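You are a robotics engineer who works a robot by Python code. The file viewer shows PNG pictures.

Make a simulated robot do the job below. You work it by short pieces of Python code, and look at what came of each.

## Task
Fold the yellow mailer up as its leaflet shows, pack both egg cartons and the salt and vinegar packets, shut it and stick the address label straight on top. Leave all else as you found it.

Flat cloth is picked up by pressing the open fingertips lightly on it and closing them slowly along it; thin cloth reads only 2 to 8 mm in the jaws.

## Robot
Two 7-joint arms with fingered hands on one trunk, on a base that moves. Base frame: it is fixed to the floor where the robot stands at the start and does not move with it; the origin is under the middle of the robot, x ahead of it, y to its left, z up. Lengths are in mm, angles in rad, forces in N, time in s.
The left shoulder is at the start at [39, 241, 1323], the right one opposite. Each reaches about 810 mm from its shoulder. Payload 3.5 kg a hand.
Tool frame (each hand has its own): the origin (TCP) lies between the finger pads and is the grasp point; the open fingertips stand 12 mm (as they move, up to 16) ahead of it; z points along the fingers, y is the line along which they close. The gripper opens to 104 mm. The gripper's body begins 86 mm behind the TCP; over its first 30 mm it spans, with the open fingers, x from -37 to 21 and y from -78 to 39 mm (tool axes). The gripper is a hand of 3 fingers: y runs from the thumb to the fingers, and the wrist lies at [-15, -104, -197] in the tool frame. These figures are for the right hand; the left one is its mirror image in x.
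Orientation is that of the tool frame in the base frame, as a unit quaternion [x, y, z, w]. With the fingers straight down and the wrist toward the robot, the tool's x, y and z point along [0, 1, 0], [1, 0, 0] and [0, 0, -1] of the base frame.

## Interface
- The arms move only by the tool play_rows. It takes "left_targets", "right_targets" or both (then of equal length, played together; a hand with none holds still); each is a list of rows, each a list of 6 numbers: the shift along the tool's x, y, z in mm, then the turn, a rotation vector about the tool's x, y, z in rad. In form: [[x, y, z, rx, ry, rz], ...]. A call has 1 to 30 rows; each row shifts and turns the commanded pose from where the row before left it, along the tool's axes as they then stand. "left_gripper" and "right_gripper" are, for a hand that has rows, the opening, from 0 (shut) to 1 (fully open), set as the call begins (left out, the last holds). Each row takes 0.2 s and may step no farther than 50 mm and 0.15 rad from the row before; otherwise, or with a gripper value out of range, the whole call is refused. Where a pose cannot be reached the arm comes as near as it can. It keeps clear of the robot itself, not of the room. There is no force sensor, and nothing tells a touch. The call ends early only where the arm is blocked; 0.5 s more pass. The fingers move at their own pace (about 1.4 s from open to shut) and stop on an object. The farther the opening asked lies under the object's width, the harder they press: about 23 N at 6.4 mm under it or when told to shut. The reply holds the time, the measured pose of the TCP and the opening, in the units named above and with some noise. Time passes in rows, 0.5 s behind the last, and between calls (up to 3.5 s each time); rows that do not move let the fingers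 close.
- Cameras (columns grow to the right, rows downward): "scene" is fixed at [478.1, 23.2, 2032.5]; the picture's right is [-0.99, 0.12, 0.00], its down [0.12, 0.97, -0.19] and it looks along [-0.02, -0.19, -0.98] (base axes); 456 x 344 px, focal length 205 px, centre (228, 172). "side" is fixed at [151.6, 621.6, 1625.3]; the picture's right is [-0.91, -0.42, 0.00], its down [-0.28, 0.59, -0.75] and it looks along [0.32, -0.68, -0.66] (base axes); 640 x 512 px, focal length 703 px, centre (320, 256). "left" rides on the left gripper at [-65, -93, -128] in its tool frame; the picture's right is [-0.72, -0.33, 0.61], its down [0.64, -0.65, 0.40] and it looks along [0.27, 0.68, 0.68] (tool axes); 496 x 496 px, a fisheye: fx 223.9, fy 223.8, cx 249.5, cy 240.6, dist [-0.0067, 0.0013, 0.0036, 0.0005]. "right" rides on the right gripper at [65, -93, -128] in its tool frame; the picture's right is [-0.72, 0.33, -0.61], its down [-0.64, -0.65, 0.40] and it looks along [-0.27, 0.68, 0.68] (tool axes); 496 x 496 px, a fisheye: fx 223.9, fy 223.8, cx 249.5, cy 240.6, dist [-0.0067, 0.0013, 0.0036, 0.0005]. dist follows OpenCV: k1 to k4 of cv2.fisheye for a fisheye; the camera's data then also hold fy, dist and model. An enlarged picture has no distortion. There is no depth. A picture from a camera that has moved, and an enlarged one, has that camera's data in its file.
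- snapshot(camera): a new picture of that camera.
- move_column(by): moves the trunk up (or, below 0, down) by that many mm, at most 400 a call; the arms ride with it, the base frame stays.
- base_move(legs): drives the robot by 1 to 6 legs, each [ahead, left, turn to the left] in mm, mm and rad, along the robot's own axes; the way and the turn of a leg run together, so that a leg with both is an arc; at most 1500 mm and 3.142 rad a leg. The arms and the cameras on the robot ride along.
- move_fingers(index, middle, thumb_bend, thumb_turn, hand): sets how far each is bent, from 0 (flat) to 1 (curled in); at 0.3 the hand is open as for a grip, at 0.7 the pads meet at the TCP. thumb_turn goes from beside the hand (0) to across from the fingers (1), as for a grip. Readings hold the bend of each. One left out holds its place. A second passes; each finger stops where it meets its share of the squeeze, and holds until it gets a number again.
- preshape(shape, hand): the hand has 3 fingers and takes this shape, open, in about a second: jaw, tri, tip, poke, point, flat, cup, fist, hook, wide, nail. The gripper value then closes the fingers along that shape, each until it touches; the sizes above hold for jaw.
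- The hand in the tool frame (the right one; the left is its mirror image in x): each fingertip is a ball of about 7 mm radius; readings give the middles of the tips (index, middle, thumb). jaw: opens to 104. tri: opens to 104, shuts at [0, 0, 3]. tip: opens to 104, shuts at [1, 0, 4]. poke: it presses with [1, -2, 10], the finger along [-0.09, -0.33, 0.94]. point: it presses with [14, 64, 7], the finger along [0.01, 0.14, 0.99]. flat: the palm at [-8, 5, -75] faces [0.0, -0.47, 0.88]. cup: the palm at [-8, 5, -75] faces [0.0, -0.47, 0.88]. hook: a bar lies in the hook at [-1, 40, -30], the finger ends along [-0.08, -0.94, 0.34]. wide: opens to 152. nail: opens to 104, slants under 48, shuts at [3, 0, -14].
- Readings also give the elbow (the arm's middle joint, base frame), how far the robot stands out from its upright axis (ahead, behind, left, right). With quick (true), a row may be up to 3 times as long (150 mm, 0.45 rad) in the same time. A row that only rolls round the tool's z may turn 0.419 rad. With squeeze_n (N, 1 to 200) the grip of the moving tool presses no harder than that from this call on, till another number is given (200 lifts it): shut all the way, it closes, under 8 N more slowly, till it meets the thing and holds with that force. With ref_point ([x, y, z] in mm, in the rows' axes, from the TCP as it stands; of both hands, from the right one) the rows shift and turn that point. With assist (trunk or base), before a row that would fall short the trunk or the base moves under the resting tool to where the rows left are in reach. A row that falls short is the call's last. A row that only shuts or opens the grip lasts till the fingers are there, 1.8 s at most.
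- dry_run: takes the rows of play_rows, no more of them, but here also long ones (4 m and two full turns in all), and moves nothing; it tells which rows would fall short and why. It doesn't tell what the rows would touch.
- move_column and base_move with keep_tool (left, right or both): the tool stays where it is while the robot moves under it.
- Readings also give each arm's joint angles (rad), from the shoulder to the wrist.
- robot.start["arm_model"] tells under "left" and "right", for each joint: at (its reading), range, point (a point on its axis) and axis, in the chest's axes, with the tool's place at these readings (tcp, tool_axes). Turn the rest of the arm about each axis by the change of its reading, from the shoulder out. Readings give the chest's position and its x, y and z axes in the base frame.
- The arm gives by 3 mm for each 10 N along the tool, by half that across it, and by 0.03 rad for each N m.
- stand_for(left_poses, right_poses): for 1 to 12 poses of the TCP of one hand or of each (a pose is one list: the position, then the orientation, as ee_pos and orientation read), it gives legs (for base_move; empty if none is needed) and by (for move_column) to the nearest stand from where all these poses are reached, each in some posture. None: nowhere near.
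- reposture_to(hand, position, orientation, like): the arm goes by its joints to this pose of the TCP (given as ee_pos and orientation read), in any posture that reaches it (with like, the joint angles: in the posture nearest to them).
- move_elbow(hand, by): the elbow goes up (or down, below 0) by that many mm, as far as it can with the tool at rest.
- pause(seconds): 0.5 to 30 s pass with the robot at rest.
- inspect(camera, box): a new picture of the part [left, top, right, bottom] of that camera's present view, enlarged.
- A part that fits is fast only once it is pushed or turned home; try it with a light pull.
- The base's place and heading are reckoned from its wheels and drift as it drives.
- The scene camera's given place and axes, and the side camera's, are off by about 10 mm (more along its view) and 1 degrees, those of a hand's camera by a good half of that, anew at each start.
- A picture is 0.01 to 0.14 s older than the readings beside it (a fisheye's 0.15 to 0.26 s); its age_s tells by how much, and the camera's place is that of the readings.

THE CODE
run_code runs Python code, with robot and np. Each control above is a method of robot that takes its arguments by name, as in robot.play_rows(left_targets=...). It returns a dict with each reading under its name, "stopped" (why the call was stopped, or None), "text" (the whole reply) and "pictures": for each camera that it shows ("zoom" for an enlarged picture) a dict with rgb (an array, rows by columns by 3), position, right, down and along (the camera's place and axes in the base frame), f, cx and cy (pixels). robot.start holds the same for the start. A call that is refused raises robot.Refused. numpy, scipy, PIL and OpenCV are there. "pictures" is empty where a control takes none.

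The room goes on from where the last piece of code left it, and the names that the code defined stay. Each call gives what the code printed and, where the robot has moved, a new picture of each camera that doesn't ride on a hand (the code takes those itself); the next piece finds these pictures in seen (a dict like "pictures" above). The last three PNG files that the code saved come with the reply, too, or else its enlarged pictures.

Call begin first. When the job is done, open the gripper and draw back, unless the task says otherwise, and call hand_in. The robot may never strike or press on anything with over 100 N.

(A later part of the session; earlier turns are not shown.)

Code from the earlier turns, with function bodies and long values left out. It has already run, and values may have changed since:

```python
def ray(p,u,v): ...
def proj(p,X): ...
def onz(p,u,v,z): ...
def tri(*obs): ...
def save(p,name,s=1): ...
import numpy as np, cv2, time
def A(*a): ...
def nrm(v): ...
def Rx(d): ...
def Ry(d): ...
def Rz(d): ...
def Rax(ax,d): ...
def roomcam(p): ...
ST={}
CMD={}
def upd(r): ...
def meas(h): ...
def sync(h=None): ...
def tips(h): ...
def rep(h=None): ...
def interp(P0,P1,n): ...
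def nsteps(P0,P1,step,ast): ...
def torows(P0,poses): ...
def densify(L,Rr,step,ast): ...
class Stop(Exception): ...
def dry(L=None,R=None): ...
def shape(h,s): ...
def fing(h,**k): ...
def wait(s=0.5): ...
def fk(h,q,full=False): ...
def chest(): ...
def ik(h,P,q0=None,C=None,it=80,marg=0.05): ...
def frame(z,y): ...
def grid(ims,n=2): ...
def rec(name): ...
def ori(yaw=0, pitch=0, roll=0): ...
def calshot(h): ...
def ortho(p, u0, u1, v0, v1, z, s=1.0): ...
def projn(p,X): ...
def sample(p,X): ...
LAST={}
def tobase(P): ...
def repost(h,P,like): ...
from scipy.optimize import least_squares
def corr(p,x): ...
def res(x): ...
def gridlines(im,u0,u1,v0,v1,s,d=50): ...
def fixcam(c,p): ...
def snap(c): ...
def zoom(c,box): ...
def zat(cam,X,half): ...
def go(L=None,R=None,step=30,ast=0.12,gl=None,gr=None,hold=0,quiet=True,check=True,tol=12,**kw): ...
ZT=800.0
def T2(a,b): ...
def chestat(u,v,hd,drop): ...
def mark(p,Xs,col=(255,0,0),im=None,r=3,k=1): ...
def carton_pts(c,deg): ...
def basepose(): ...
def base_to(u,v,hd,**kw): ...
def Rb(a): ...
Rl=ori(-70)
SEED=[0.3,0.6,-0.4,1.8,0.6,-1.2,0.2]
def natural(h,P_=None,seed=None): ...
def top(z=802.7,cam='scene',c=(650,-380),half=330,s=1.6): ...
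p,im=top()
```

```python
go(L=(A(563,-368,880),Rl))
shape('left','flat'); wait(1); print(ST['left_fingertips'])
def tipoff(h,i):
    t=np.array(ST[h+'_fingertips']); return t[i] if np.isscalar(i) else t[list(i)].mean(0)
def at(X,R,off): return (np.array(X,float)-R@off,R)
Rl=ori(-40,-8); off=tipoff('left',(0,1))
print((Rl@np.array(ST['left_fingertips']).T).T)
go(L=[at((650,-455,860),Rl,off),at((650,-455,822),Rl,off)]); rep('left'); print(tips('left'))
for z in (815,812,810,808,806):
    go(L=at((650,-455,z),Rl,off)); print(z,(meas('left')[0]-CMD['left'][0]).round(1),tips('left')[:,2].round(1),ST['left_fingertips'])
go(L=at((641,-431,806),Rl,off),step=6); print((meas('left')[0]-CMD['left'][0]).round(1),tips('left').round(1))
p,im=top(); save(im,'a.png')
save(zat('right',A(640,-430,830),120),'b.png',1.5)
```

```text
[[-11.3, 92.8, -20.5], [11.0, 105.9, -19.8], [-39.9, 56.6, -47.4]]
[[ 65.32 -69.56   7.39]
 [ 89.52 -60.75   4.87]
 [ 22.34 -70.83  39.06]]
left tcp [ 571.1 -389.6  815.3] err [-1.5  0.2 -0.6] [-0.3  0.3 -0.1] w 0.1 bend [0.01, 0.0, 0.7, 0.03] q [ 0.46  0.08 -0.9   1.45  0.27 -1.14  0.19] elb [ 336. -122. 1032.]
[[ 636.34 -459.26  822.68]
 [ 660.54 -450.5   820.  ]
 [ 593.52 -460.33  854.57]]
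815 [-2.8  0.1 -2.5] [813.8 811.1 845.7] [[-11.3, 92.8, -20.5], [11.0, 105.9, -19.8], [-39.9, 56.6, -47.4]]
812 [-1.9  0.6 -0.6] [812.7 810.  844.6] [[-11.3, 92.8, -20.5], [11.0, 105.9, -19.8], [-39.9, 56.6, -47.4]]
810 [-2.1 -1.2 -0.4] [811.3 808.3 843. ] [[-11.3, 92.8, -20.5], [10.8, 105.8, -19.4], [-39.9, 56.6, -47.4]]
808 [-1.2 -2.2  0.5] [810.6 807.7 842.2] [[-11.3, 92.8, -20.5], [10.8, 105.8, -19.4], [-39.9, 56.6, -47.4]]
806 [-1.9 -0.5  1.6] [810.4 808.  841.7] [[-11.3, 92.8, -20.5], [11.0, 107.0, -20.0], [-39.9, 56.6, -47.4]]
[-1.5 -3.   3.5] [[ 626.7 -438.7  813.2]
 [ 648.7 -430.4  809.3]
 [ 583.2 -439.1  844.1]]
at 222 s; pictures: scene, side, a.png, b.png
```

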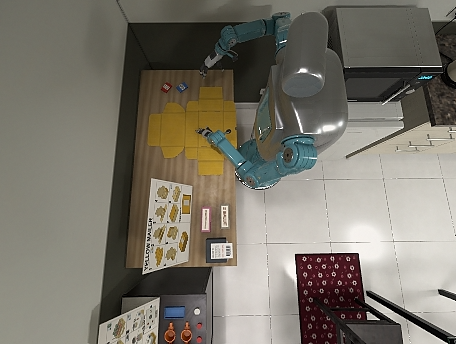

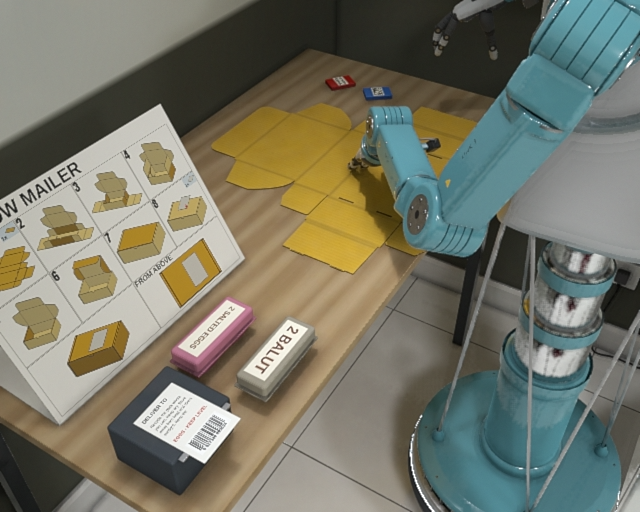

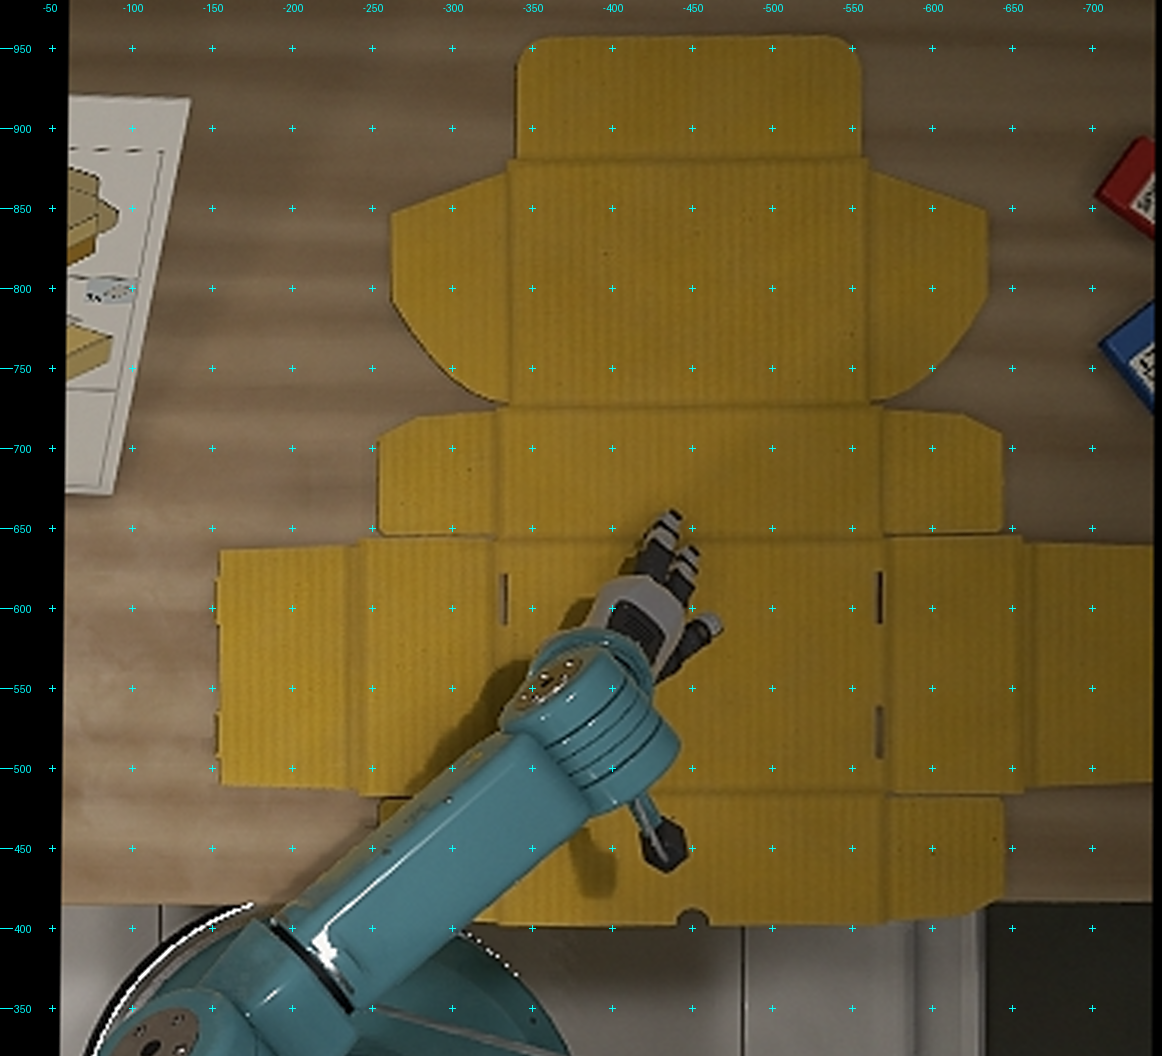

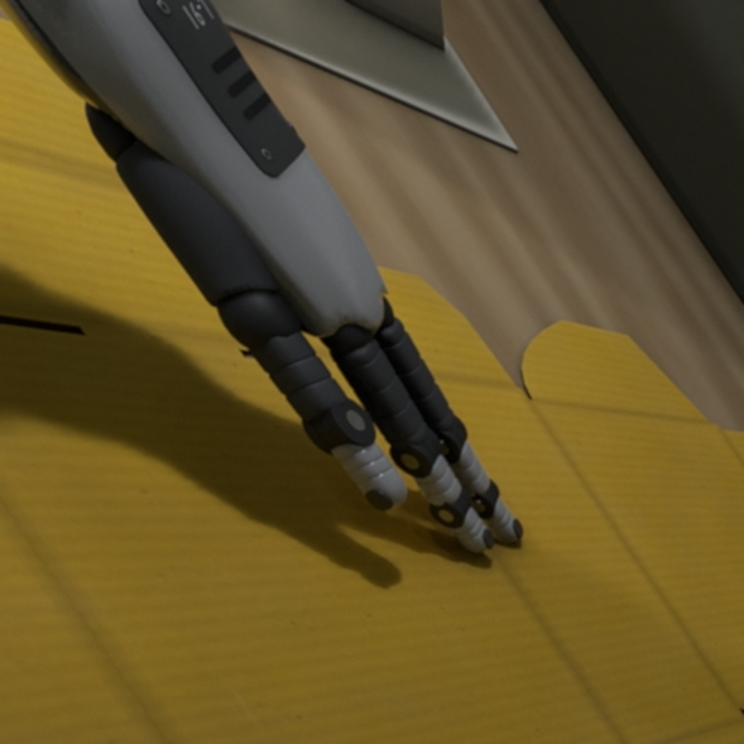

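```python
lib2=r'''
BOX=dict(u=564.2,v=-449.3,yaw=0.1,z=801.4,tx=0,ty=0,F=0,B=0,FL=0,FR=0,BL=0,BR=0,SL=0,SR=0,PL=0,PR=0,IL=0,IR=0,LID=0,T=0,DL=0,DR=0)
def _T(R=np.eye(3),t=(0,0,0)):
    M=np.eye(4);M[:3,:3]=R;M[:3,3]=t;return M
def _hinge(par,o,dirdeg,ang): return par@_T(Rz(dirdeg)@Ry(-ang),(o[0],o[1],0))
def rect(a,b0,b1): return [(0,b0),(a,b0),(a,b1),(0,b1)]
def frames(b):
    G={}; G['floor']=fl=_T(Rz(b['yaw'])@Rx(b['tx'])@Ry(b['ty']),(b['u'],b['v'],b['z']))
    G['F']=_hinge(fl,(-79,0),180,b['F']); G['B']=_hinge(fl,(79,0),0,b['B'])
    G['FL']=_hinge(G['F'],(0,-121),-90,b['FL']); G['FR']=_hinge(G['F'],(0,121),90,b['FR'])
    G['BL']=_hinge(G['B'],(0,121),90,b['BL']); G['BR']=_hinge(G['B'],(0,-121),-90,b['BR'])
    for s,sg in(('L',1),('R',-1)):
        G['S'+s]=_hinge(fl,(0,124.5*sg),90*sg,b['S'+s]); G['P'+s]=_hinge(G['S'+s],(83,0),0,b['P'+s]); G['I'+s]=_hinge(G['P'+s],(7.5,0),0,b['I'+s])
    G['LID']=_hinge(G['B'],(83,0),0,b['LID']); G['T']=_hinge(G['LID'],(154,0),0,b['T'])
    G['DL']=_hinge(G['LID'],(0,111.5),90,b['DL']); G['DR']=_hinge(G['LID'],(0,-111.5),-90,b['DR'])
    return G
_tab=[(0,3),(70,3),(74,7),(74,64.5),(49,78),(0,81)]
_dust=[(0,3),(15,4.5),(35,16),(55,38),(75,67),(75,121),(0,148)]
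_inn=[(0,-76),(80,-73.5),(80,-58),(82.5,-57),(82.5,-29),(80,-28),(80,28),(82.5,29),(82.5,57),(80,58),(80,73.5),(0,76)]
POLY={'floor':[(-79,-124.5),(79,-124.5),(79,124.5),(-79,124.5)],'F':rect(83.5,-121,121),'B':rect(83,-121,121),
 'FL':[(a,c) for a,c in _tab],'FR':[(a,-c) for a,c in _tab],'BL':[(a,-c) for a,c in _tab],'BR':[(a,c) for a,c in _tab],
 'SL':rect(83,-80.5,80.5),'SR':rect(83,-80.5,80.5),'PL':rect(7.5,-76,76),'PR':rect(7.5,-76,76),'IL':_inn,'IR':_inn,
 'LID':rect(154,-111.5,111.5),'T':[(0,-108),(58,-108),(72,-102),(78,-88),(78,88),(72,102),(58,108),(0,108)],
 'DL':[(a,-c) for a,c in _dust],'DR':[(a,c) for a,c in _dust]}
def bp(name,a,c,n=0,b=None,**kw):
    b=dict(b or BOX,**kw); return (frames(b)[name]@A(a,c,n,1))[:3]
def outlines(b):
    G=frames(b); return {k:(G[k]@np.array([[a,c,0,1] for a,c in POLY[k]]).T).T[:,:3] for k in POLY}
def overlay(p,b=None,k=1.0,col=(0,255,255),only=None,extra=()):
    b=b or BOX; im=cv2.resize(p['rgb'],None,fx=k,fy=k,interpolation=cv2.INTER_CUBIC); o=im.copy()
    for n,Q in outlines(b).items():
        if only and n not in only: continue
        Q=np.vstack([Q,Q[:1]]); S=np.vstack([np.linspace(Q[i],Q[i+1],6) for i in range(len(Q)-1)])
        if ((S-p['position'])@p['along']).min()<5 and p.get('model')!='fisheye': continue
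        cv2.polylines(o,[((projn(p,S)*k-0.5)*16).astype(np.int32)],False,col,1,cv2.LINE_AA,4)
    for X in extra: cv2.circle(o,tuple((projn(p,X)*k).astype(int).tolist()),3,(255,0,0),1)
    return cv2.addWeighted(o,0.7,im,0.3,0)
def _knee(a,t,l1,l2,out):
    d=t-a; L=np.linalg.norm(d); e=d/L; L=min(L,l1+l2-0.01); x=(l1*l1-l2*l2+L*L)/(2*L); n=nrm(out-e*(out@e))
    return a+e*x+n*np.sqrt(max(l1*l1-x*x,0))
def handcaps(h,P=None,ft=None):
    P=P or meas(h); m=A(1,1,1) if h=='right' else A(-1,1,1); ft=np.array(ft if ft is not None else ST[h+'_fingertips'])*m
    C=[]; fl=A(-10,-52,-128)
    for nm,mc,t,l1,l2 in(('index',A(6,28,-75),ft[0],44,46),('middle',A(-15,32,-79),ft[1],47,51)):
        d=t-mc; out=A(0,d[2],-d[1]); k=_knee(mc,t,l1,l2,out); C+=[(nm+'1',mc,k,10),(nm+'2',k,t,8),('palm',mc,fl+A(mc[0]+5,0,0),14)]
    cm=A(8,-30,-92); d=ft[2]-cm; k=_knee(cm,ft[2],48,54,A(0,-d[2],d[1])); C+=[('thenar',cm,k,14),('thumb',k,ft[2],8.5)]
    C+=[('flange',A(-15,-62,-146),A(-15,-104,-197),36),('cam',A(66,-94,-130),A(70,-102,-140),19),('stalk',A(10,-65,-140),A(65,-97,-138),8)]
    return [(n,P[0]+P[1]@(a*m),P[0]+P[1]@(b*m),r) for n,a,b,r in C]
def capspts(C,n=7):
    return np.vstack([np.linspace(a,b,n) for _,a,b,_ in C]),np.repeat([c[3] for c in C],n),np.repeat([c[0] for c in C],n)
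def handgap(PL=None,PR=None,fl=None,fr=None):
    a,ra,na=capspts(handcaps('left',PL,fl)); b,rb,nb=capspts(handcaps('right',PR,fr))
    D=np.linalg.norm(a[:,None]-b[None],axis=2)-ra[:,None]-rb[None]; i,j=np.unravel_index(D.argmin(),D.shape); return round(float(D.min())),str(na[i]),str(nb[j])
def boxgap(h,P=None,b=None,ft=None,thr=8):
    X,r,nm=capspts(handcaps(h,P,ft),9); G=frames(b or BOX); out=[]
    for k in POLY:
        L=(X-G[k][:3,3])@G[k][:3,:3]; pl=np.array(POLY[k],np.float32)
        d2=np.array([max(0,-cv2.pointPolygonTest(pl,(float(q[0]),float(q[1])),True)) for q in L]); D=np.hypot(d2,L[:,2])-r-1.4
        i=D.argmin()
        if D[i]<thr: out.append((k,str(nm[i]),round(float(D[i]))))
    dt=np.hypot(np.maximum(416-X[:,0],0),np.maximum(X[:,2]-ZT,0))-r; i=dt.argmin()
    if dt[i]<thr: out.append(('table',str(nm[i]),round(float(dt[i]))))
    return out
def drawhand(im,p,h,k=1.0,P=None):
    for n,a,b,r in handcaps(h,P):
        cv2.line(im,tuple((projn(p,a)*k).astype(int).tolist()),tuple((projn(p,b)*k).astype(int).tolist()),(255,0,255),1,cv2.LINE_AA)
    return im
'''
open('lib2.py','w').write(lib2); exec(lib2)
shape('right','nail'); go(R=(None,None),gr=0.42,hold=4); print(ST['right_fingertips'],ST['right_bend'])
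fing('right',index=0.2,middle=0.2); wait(1); print(ST['right_fingertips'],ST['right_bend'])
p=zat('scene',A(650,-420,800),330); p2=zat('side',meas('right')[0]+A(-20,0,60),130)
save(drawhand(overlay(p,k=2.5),p,'left',2.5),'a.png'); save(drawhand(p2['rgb'].copy(),p2,'right'),'b.png',1.5)
```

```text
[[1.0, 29.0, -13.9], [-9.2, -3.6, -46.5], [1.0, -30.0, -13.9]] [0.62, 0.93, 0.4, 1.0]
[[5.6, 51.6, 1.1], [-11.7, 47.1, -3.5], [1.0, -30.0, -13.9]] [0.37, 0.41, 0.4, 1.0]
at 227 s; pictures: scene, side, a.png, b.png
```

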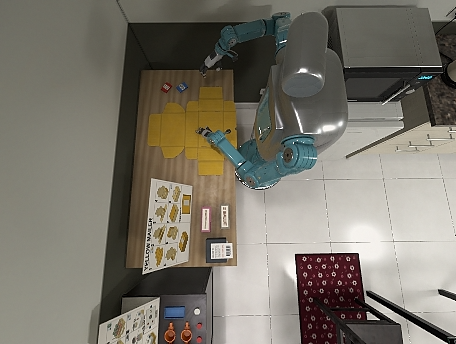

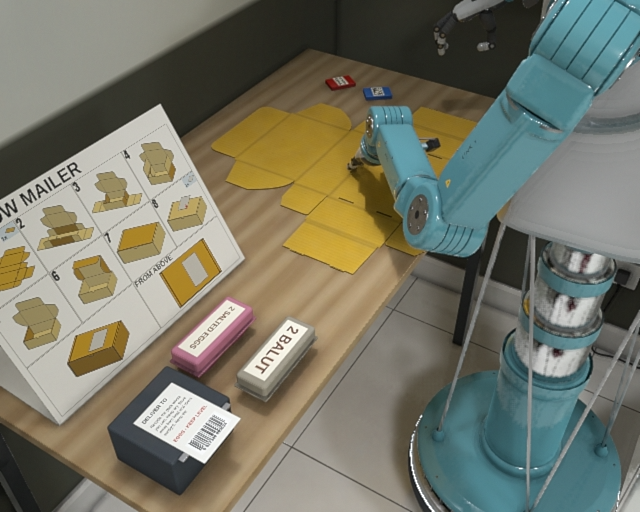

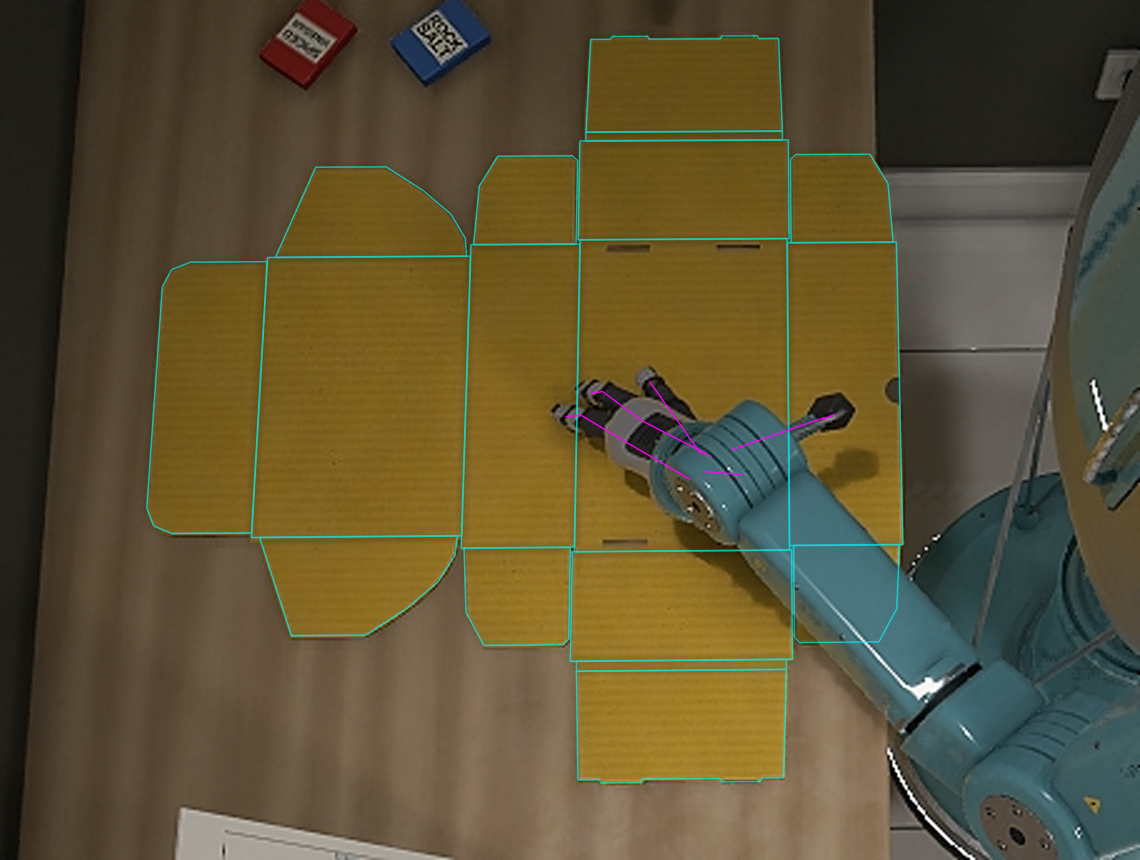

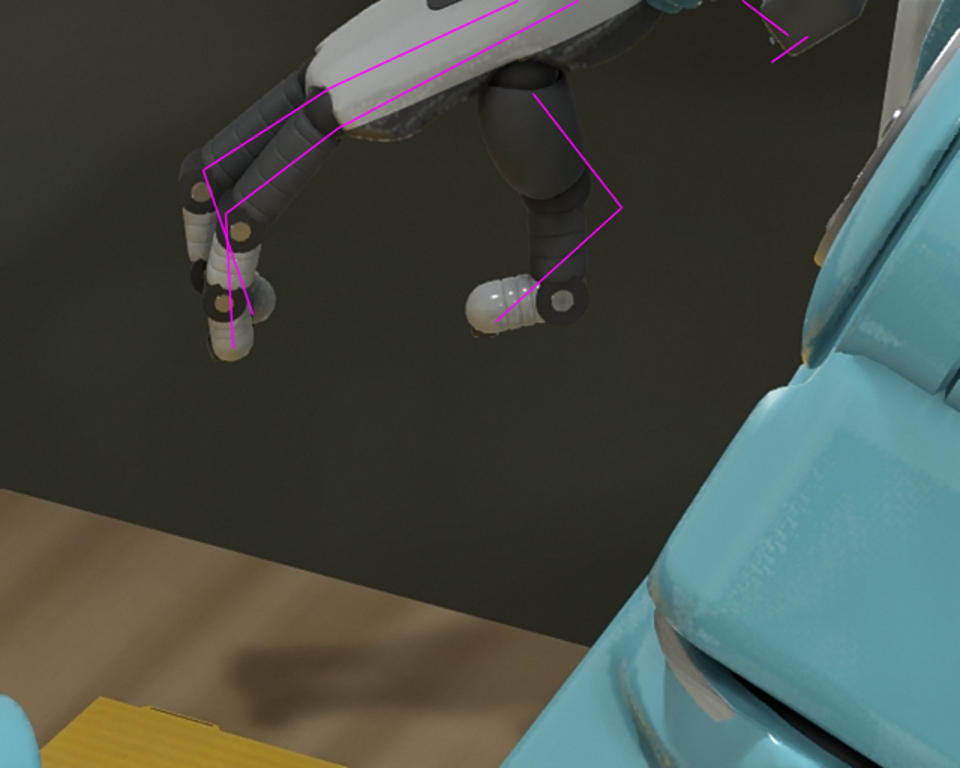

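```python
fing('right',index=0.0,middle=0.0); fing('right',index=0.0,middle=0.0); print(ST['right_fingertips'],ST['right_bend'])
go(L=(CMD['left'][0]+A(0,0,50),None)); shape('left','jaw')
Rl=ori(-85,0)
go(L=[(A(580,-370,870),Rl),(A(580,-370,822),Rl)]); go(L=(A(580,-370,810.5),Rl),step=4); rep('left')
Rr=ori(20,15); th=tipoff('right',2)
for X in [(385,-535,850),(385,-535,785),(405,-535,785),(480,-535,870),(540,-535,865)]:
    P_=at(X,Rr,th); print(X,handgap(PR=P_),boxgap('right',P_))
print(dry(R=[at(X,Rr,th) for X in [(420,-600,900),(385,-535,850),(385,-535,785),(405,-535,785),(420,-535,840),(480,-535,870),(540,-535,865)]]))
```

```text
[[10.7, 95.3, -24.1], [-11.2, 103.3, -17.5], [1.0, -30.0, -13.9]] [0.0, 0.02, 0.4, 1.0]
left tcp [ 580.7 -372.   813.1] err [ 0.7 -2.   2.6] [-0.9 -0.2 -0. ] w 102.2 bend [0.32, 0.3, 0.3, 0.97] q [ 0.62  0.2  -0.94  1.25  1.06 -1.01 -0.9 ] elb [ 375.  -87. 1056.]
(385, -535, 850) (87, 'index1', 'middle2') []
(385, -535, 785) (85, 'index2', 'middle2') []
(405, -535, 785) (72, 'index2', 'index2') [('F', 'thumb', 1), ('table', 'thumb', 2)]
(480, -535, 870) (53, 'middle1', 'index2') []
(540, -535, 865) (64, 'middle1', 'index2') []
every row is in reach
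right fingertips at the last pose, as now bent (base frame): [[589.0, -555.0, 908.0], [604.0, -574.0, 905.0], [475.0, -593.0, 866.0]]
at 235 s; pictures: scene, side
```

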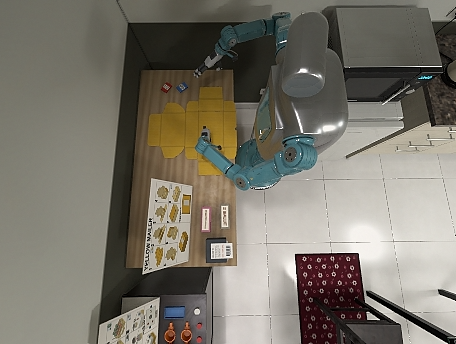

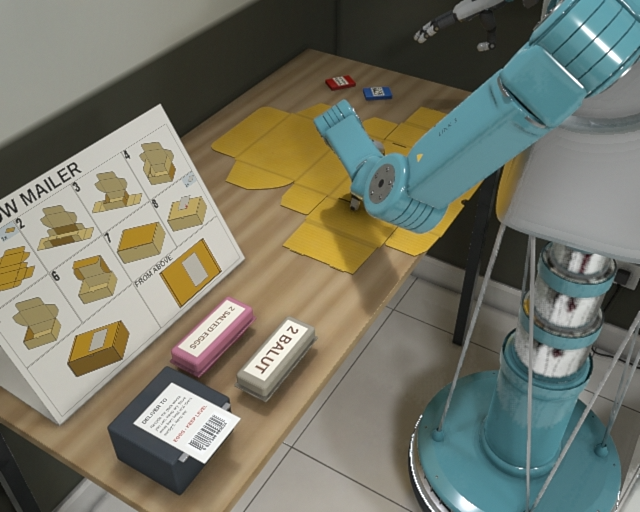

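```python
go(R=[at(X,Rr,th) for X in [(420,-600,900),(384,-525,850)]]); go(R=at((384,-525,786),Rr,th),step=12); rep('right'); print(tips('right'))
go(R=at((404,-525,786),Rr,th),step=6); rep('right'); print(tips('right'))
def look(X=None,half=200,cams=('scene','side','left','right'),ov=True,name='a.png',k=1.0,n=2,hands=False):
    X=A(BOX['u'],BOX['v'],840) if X is None else np.array(X,float); out={}; ims=[]
    for c in cams:
        if c in('left','right'):
            p=snap(c) if half>=150 else zat(c,X,half)
        else: p=zat(c,X,half)
        kk=k*{'scene':1.75,'side':1.25,'left':1.3,'right':1.3}[c]; p['k']=kk; out[c]=p
        ims.append(overlay(p,k=kk,extra=list(tips('left'))+list(tips('right')) if hands else ()) if ov else cv2.resize(p['rgb'],None,fx=kk,fy=kk,interpolation=cv2.INTER_CUBIC))
    H=max(i.shape[0] for i in ims);W=max(i.shape[1] for i in ims)
    for j,c in enumerate(cams): out[c]['off']=(j%n*W,j//n*H)
    save(grid(ims,n),name); LAST['look']=out; return out
def px(c,x,y,L=None):
    p=(L or LAST['look'])[c]; return (p,(x-p['off'][0])/p['k'],(y-p['off'][1])/p['k'])
o=look((420,-520,800),90,hands=True)
```

```text
right tcp [ 413.3 -514.9  780. ] err [-1.6 -0.1 -0.3] [-0.  -0.2  0.2] w 111.6 bend [0.0, 0.0, 0.4, 1.0] q [-0.64  0.22 -0.25  1.97  0.04 -0.33 -0.04] elb [  33. -669. 1060.]
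[[ 490.04 -475.2   828.12]
 [ 507.97 -491.09  826.04]
 [ 382.37 -525.17  785.59]]
right tcp [ 434.5 -514.   780.8] err [-0.5  0.8  0.5] [ 0.  -0.1  0.2] w 111.6 bend [0.0, 0.0, 0.4, 1.0] q [-0.58  0.23 -0.25  1.96  0.05 -0.37 -0.03] elb [  52. -668. 1051.]
[[ 511.26 -474.4   828.84]
 [ 529.18 -490.29  826.71]
 [ 403.53 -524.35  786.43]]
at 242 s; pictures: scene, side, a.png
```

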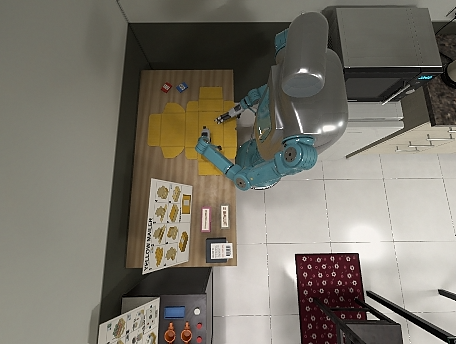

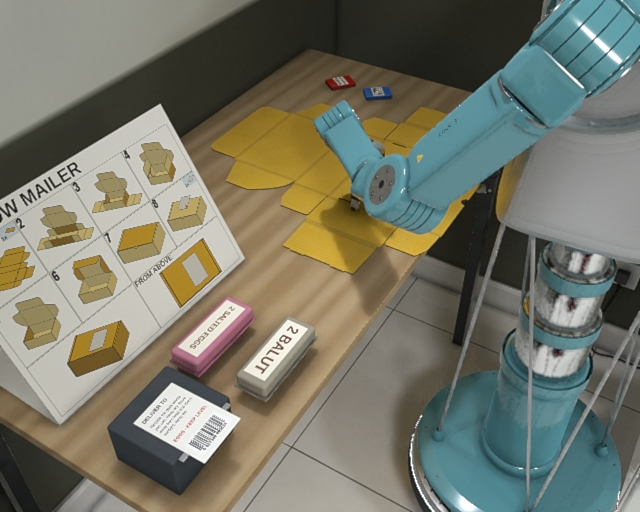

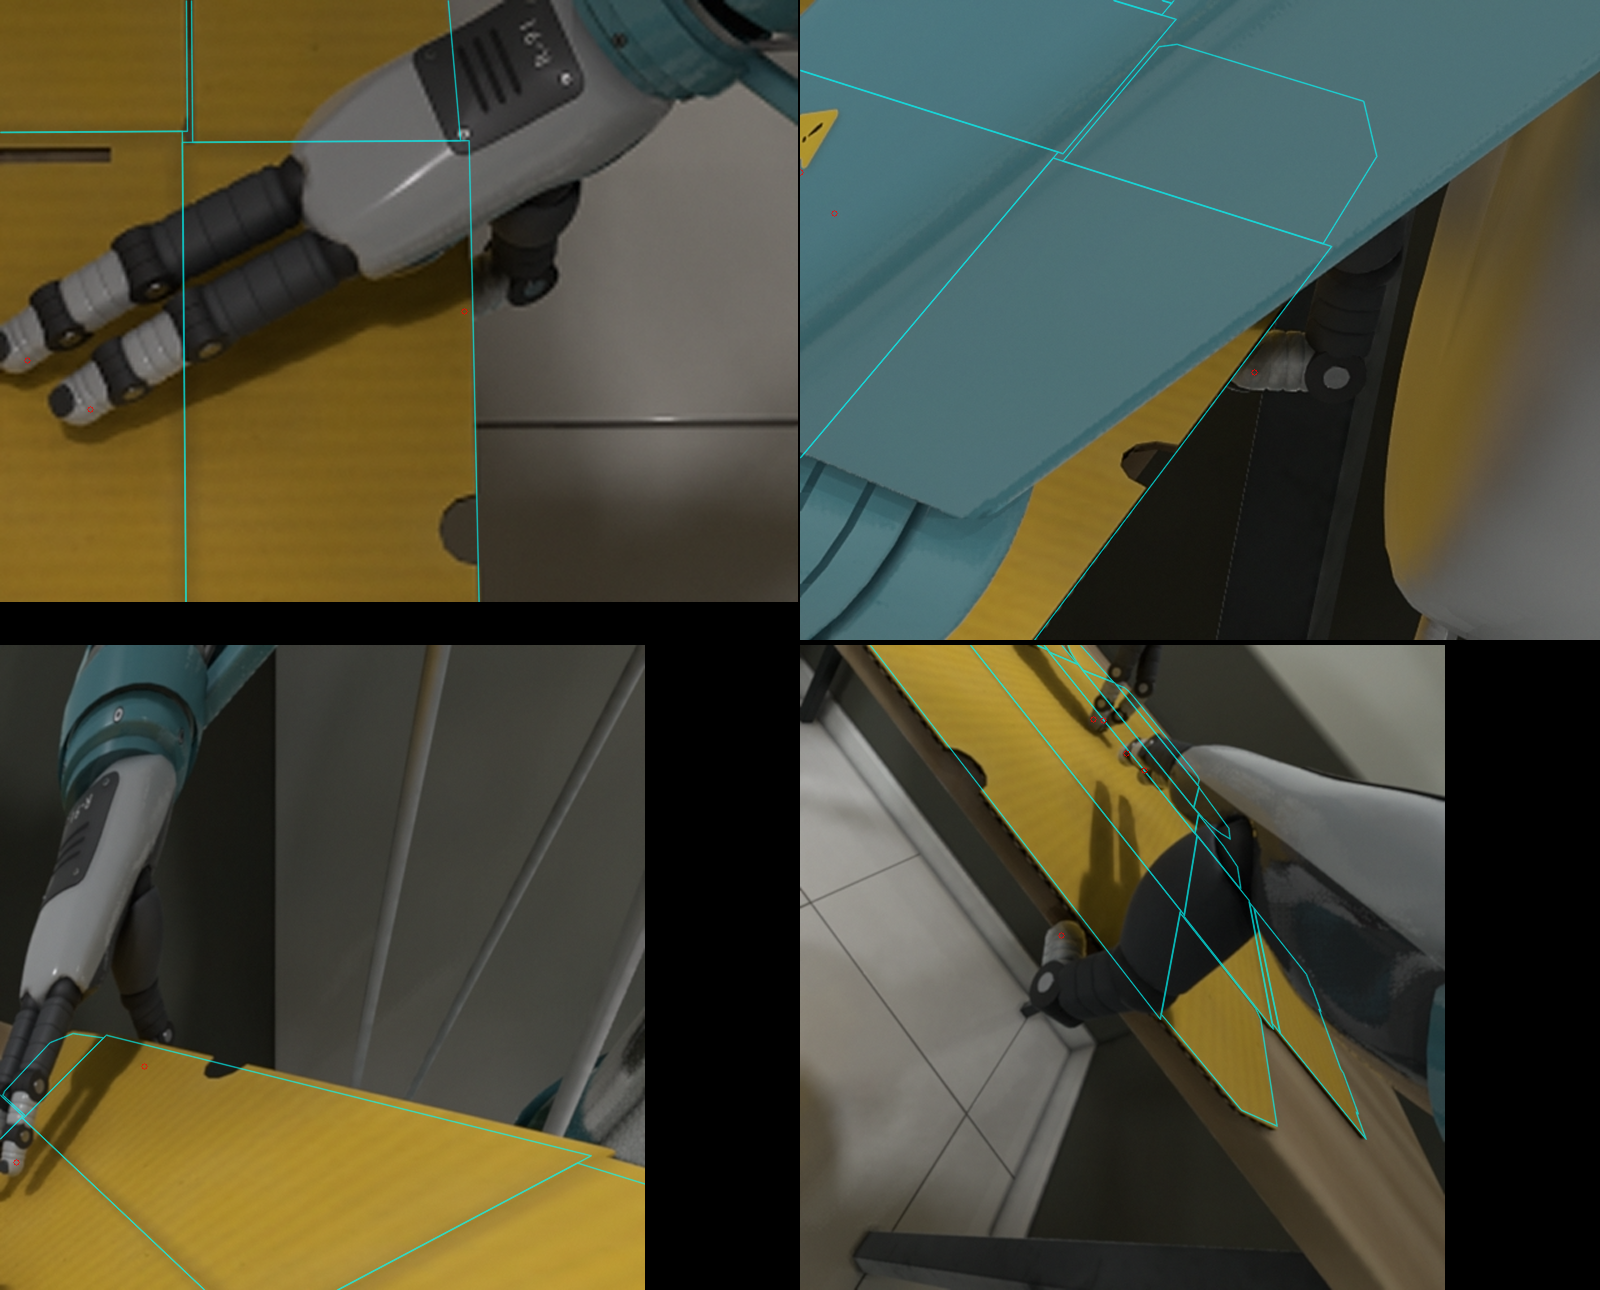

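```python
def wallpt(name,a,c,n,ang,**kw): return bp(name,a,c,n,**{name:ang},**kw)
cF=76
go(R=[at((406,-525,792),Rr,th),at((406.5,-525,806),Rr,th)]+[at(wallpt('F',72,cF,-9.5,t),Rr,th) for t in (16,24,32,41,50)],step=5); rep(); print(tips('right'))
BOX['F']=50
o=look()
```

```text
left tcp [ 582.3 -373.8  817.5] err [ 2.3 -3.8  7. ] [-1.  -0.4  0.3] w 93.7 bend [0.31, 0.3, 0.38, 0.97] q [ 0.62  0.2  -0.94  1.26  1.05 -1.01 -0.88] elb [ 378.  -86. 1061.]
right tcp [ 461.1 -516.6  843.4] err [-1.6 -1.3 -1.4] [ 0.2 -0.3  0.2] w 112.8 bend [0.0, 0.0, 0.39, 1.0] q [-0.55  0.25 -0.24  2.18  0.08 -0.62 -0.02] elb [  61. -674. 1046.]
[[ 537.74 -477.06  891.82]
 [ 555.68 -492.94  889.72]
 [ 429.31 -526.82  849.09]]
at 249 s; pictures: scene, side, a.png
```

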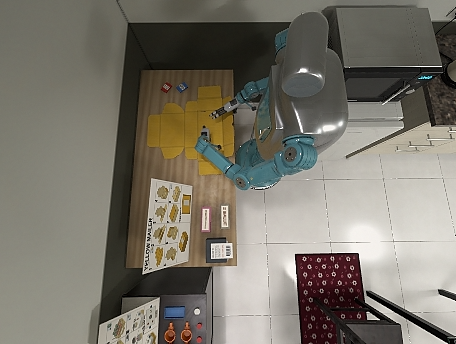

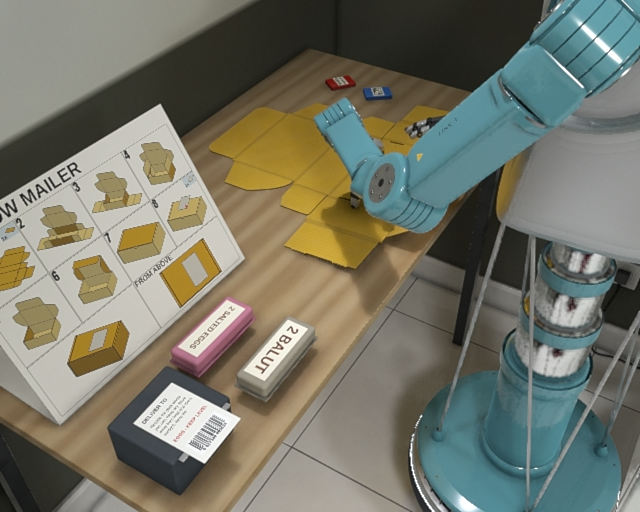

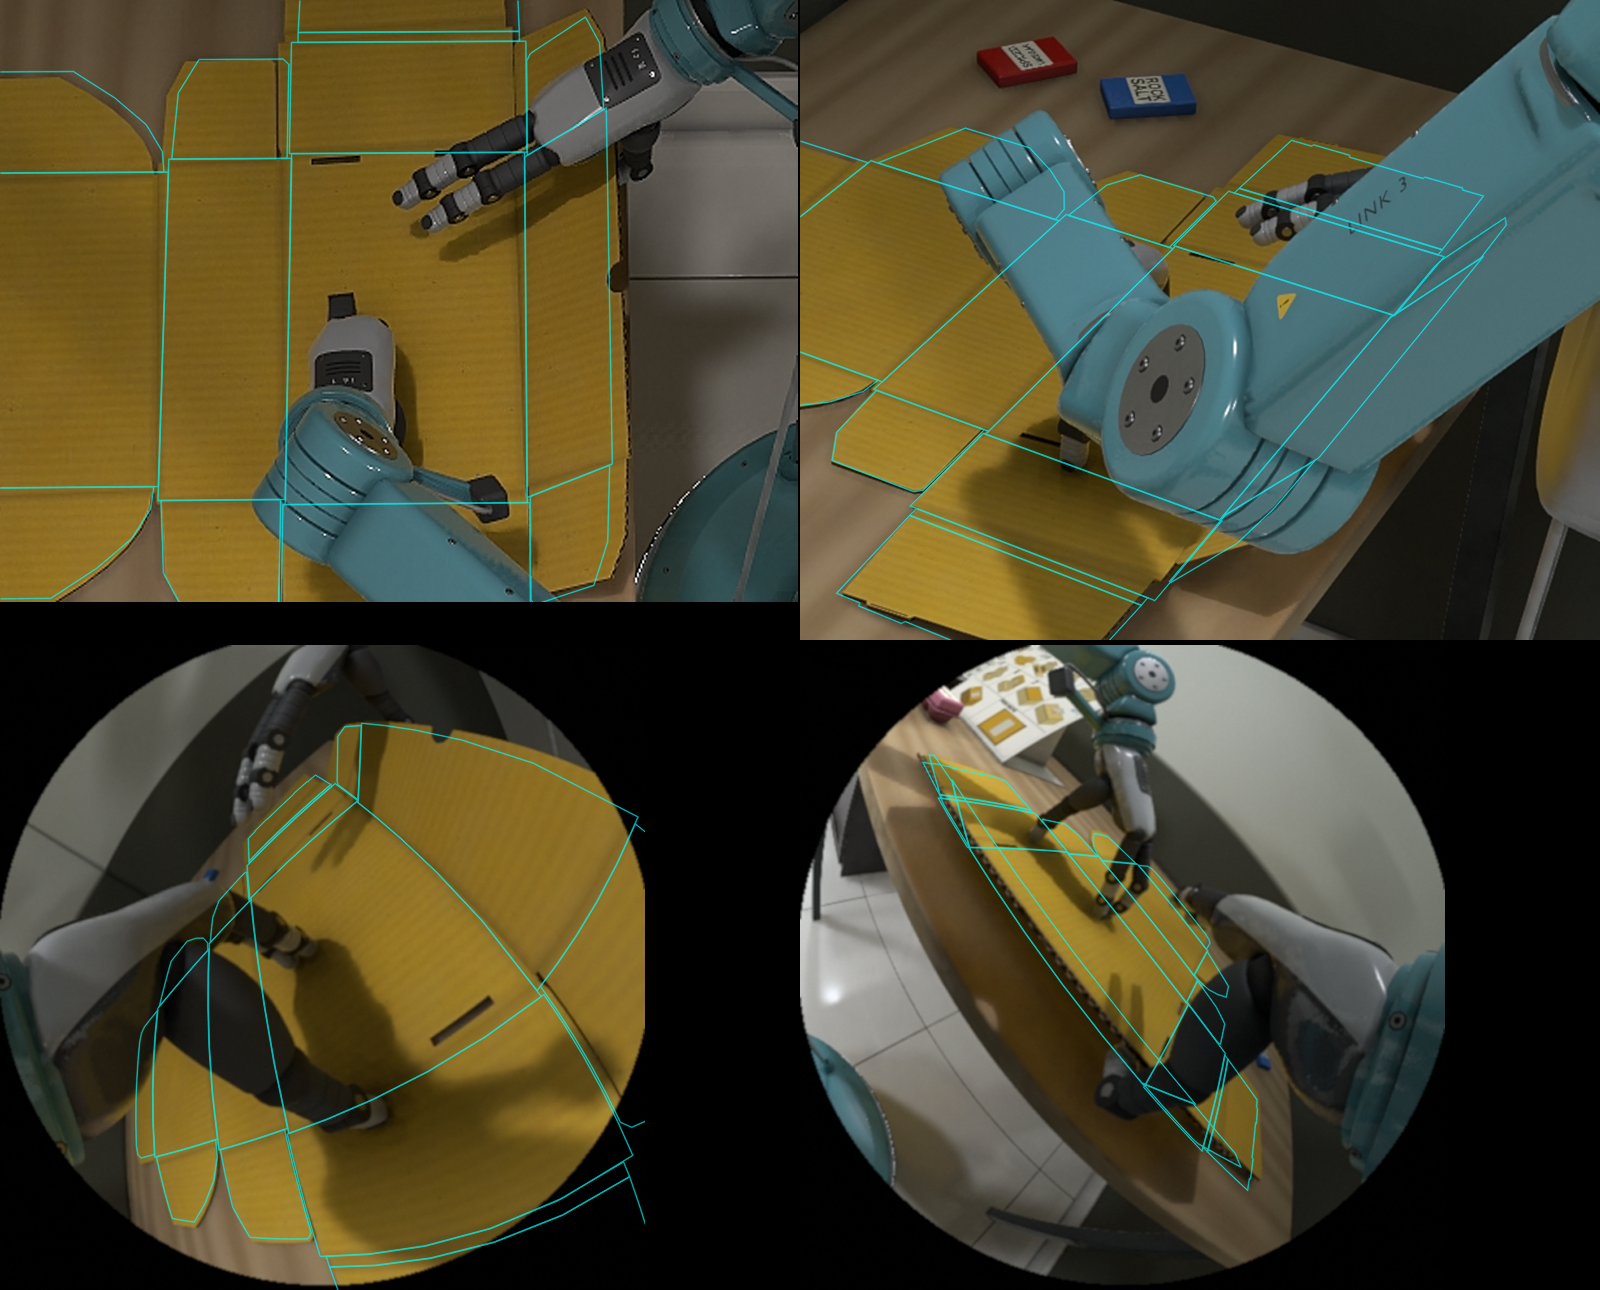

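```python
for seg in ((58,66,74),(82,90,97)):
    go(R=[at(wallpt('F',72,cF,-9.5,t),Rr,th) for t in seg],step=5); rep(); print(tips('right')[2],ST['left_fingertips'])
BOX['F']=97
o=look()
```

```text
left tcp [ 580.6 -374.5  817.2] err [ 0.6 -4.5  6.7] [-1.  -0.6 -0.1] w 93.6 bend [0.31, 0.3, 0.38, 0.98] q [ 0.62  0.2  -0.94  1.25  1.06 -1.01 -0.89] elb [ 375.  -87. 1062.]
right tcp [ 484.8 -515.7  863.7] err [-2.5 -0.4  1.4] [ 0.2 -0.3  0.2] w 112.8 bend [0.0, 0.0, 0.39, 1.0] q [-0.46  0.25 -0.24  2.21  0.1  -0.72 -0.01] elb [  83. -674. 1038.]
[ 452.96 -525.9   869.39] [[-6.0, 57.0, 3.4], [11.8, 59.1, 4.5], [-0.3, -56.5, 2.0]]
left tcp [ 581.  -373.   813.9] err [ 1.  -3.   3.4] [-1.  -0.4  0.1] w 92.7 bend [0.31, 0.3, 0.38, 0.97] q [ 0.62  0.2  -0.94  1.25  1.05 -1.01 -0.89] elb [ 376.  -84. 1057.]
right tcp [ 513.9 -515.1  868.8] err [-1.7  0.1  0.4] [ 0.1 -0.1  0.2] w 112.8 bend [0.0, 0.0, 0.39, 1.0] q [-0.36  0.24 -0.23  2.17  0.14 -0.79 -0.03] elb [ 109. -673. 1022.]
[ 482.11 -525.35  874.58] [[-6.0, 57.0, 3.4], [10.7, 59.9, 4.3], [-1.9, -55.0, 2.4]]
at 256 s; pictures: scene, side, a.png
```

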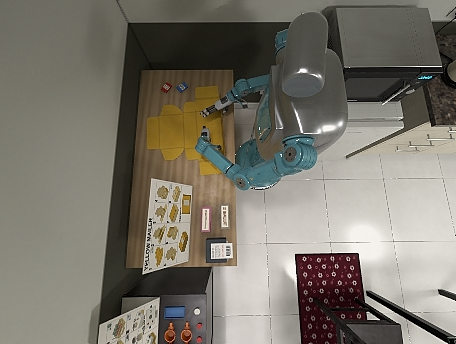

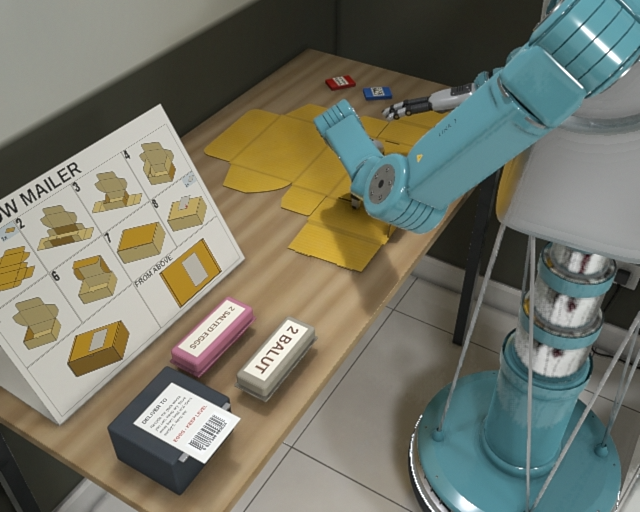

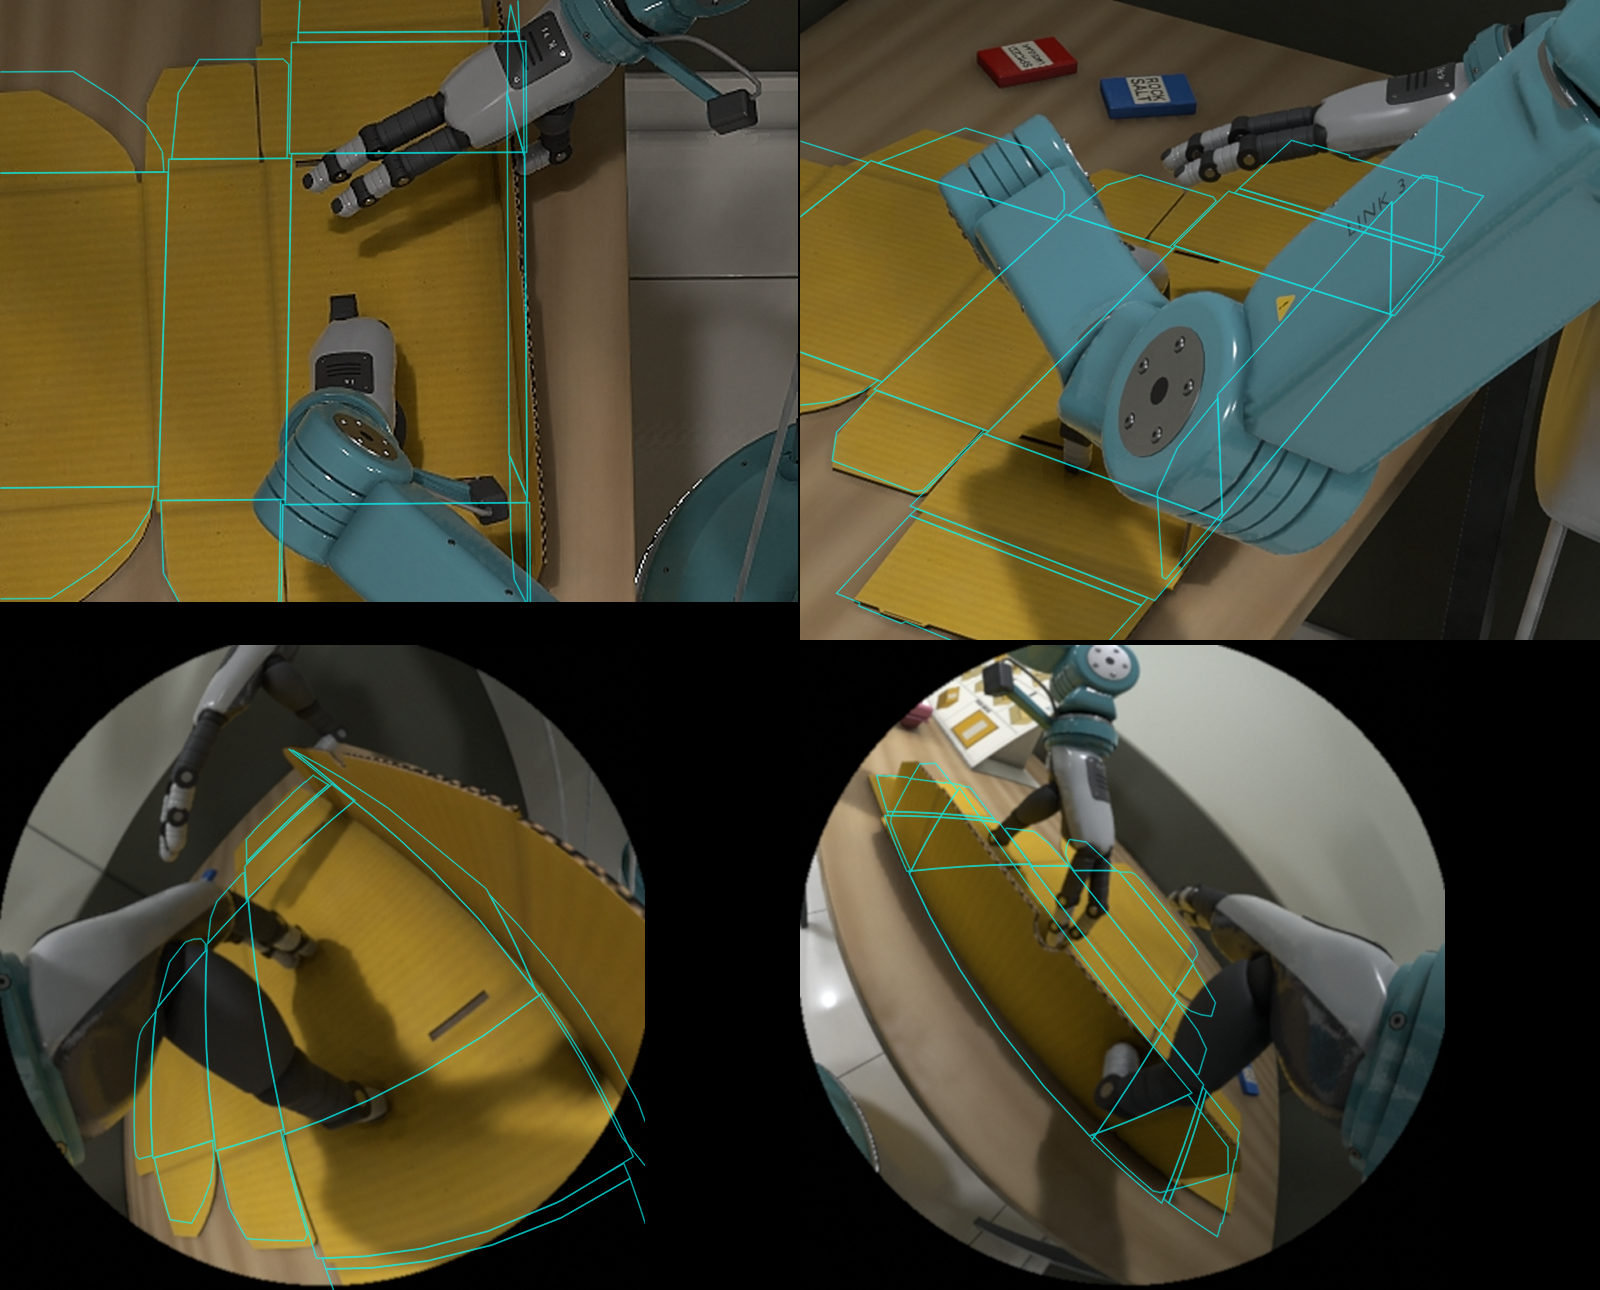

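```python
def fit(obs,free,L=None,show=True):
    # obs: (cam,x,y,panel,a,c)
    def f(x):
        b=dict(BOX,**dict(zip(free,x))); G=frames(b); r=[]
        for c,x_,y_,pn,a,cc in obs:
            p,uu,vv=px(c,x_,y_,L); X=(G[pn]@A(a,cc,0,1))[:3]; r+=list((projn(p,X)-A(uu,vv))*np.linalg.norm(X-p['position'])/p['f'])
        return np.r_[r,(x-x0)*0.01]
    x0=np.array([BOX[k] for k in free],float); s=least_squares(f,x0,loss='soft_l1',f_scale=2.0)
    BOX.update({k:round(float(v),1) for k,v in zip(free,s.x)}); print({k:BOX[k] for k in free},'res',np.linalg.norm(s.fun[:2*len(obs)].reshape(-1,2),axis=1).round(1))
fit([('scene',262,159,'floor',79,-124.5),('scene',140,180,'LID',0,-111.5),('scene',284,510,'floor',79,124.5),('scene',537,484,'F',83.5,-121),('left',343,747,'F',83.5,10)],['u','v','yaw','F'])
go(R=at((420,-530,872),Rr,th),step=6); wait(1)
o=look()
```

```text
{'u': 578.8, 'v': -447.6, 'yaw': 1.9, 'F': 77.0} res [ 1.6  1.5 10.2 19.3  4.1]
at 262 s; pictures: scene, side, a.png
```

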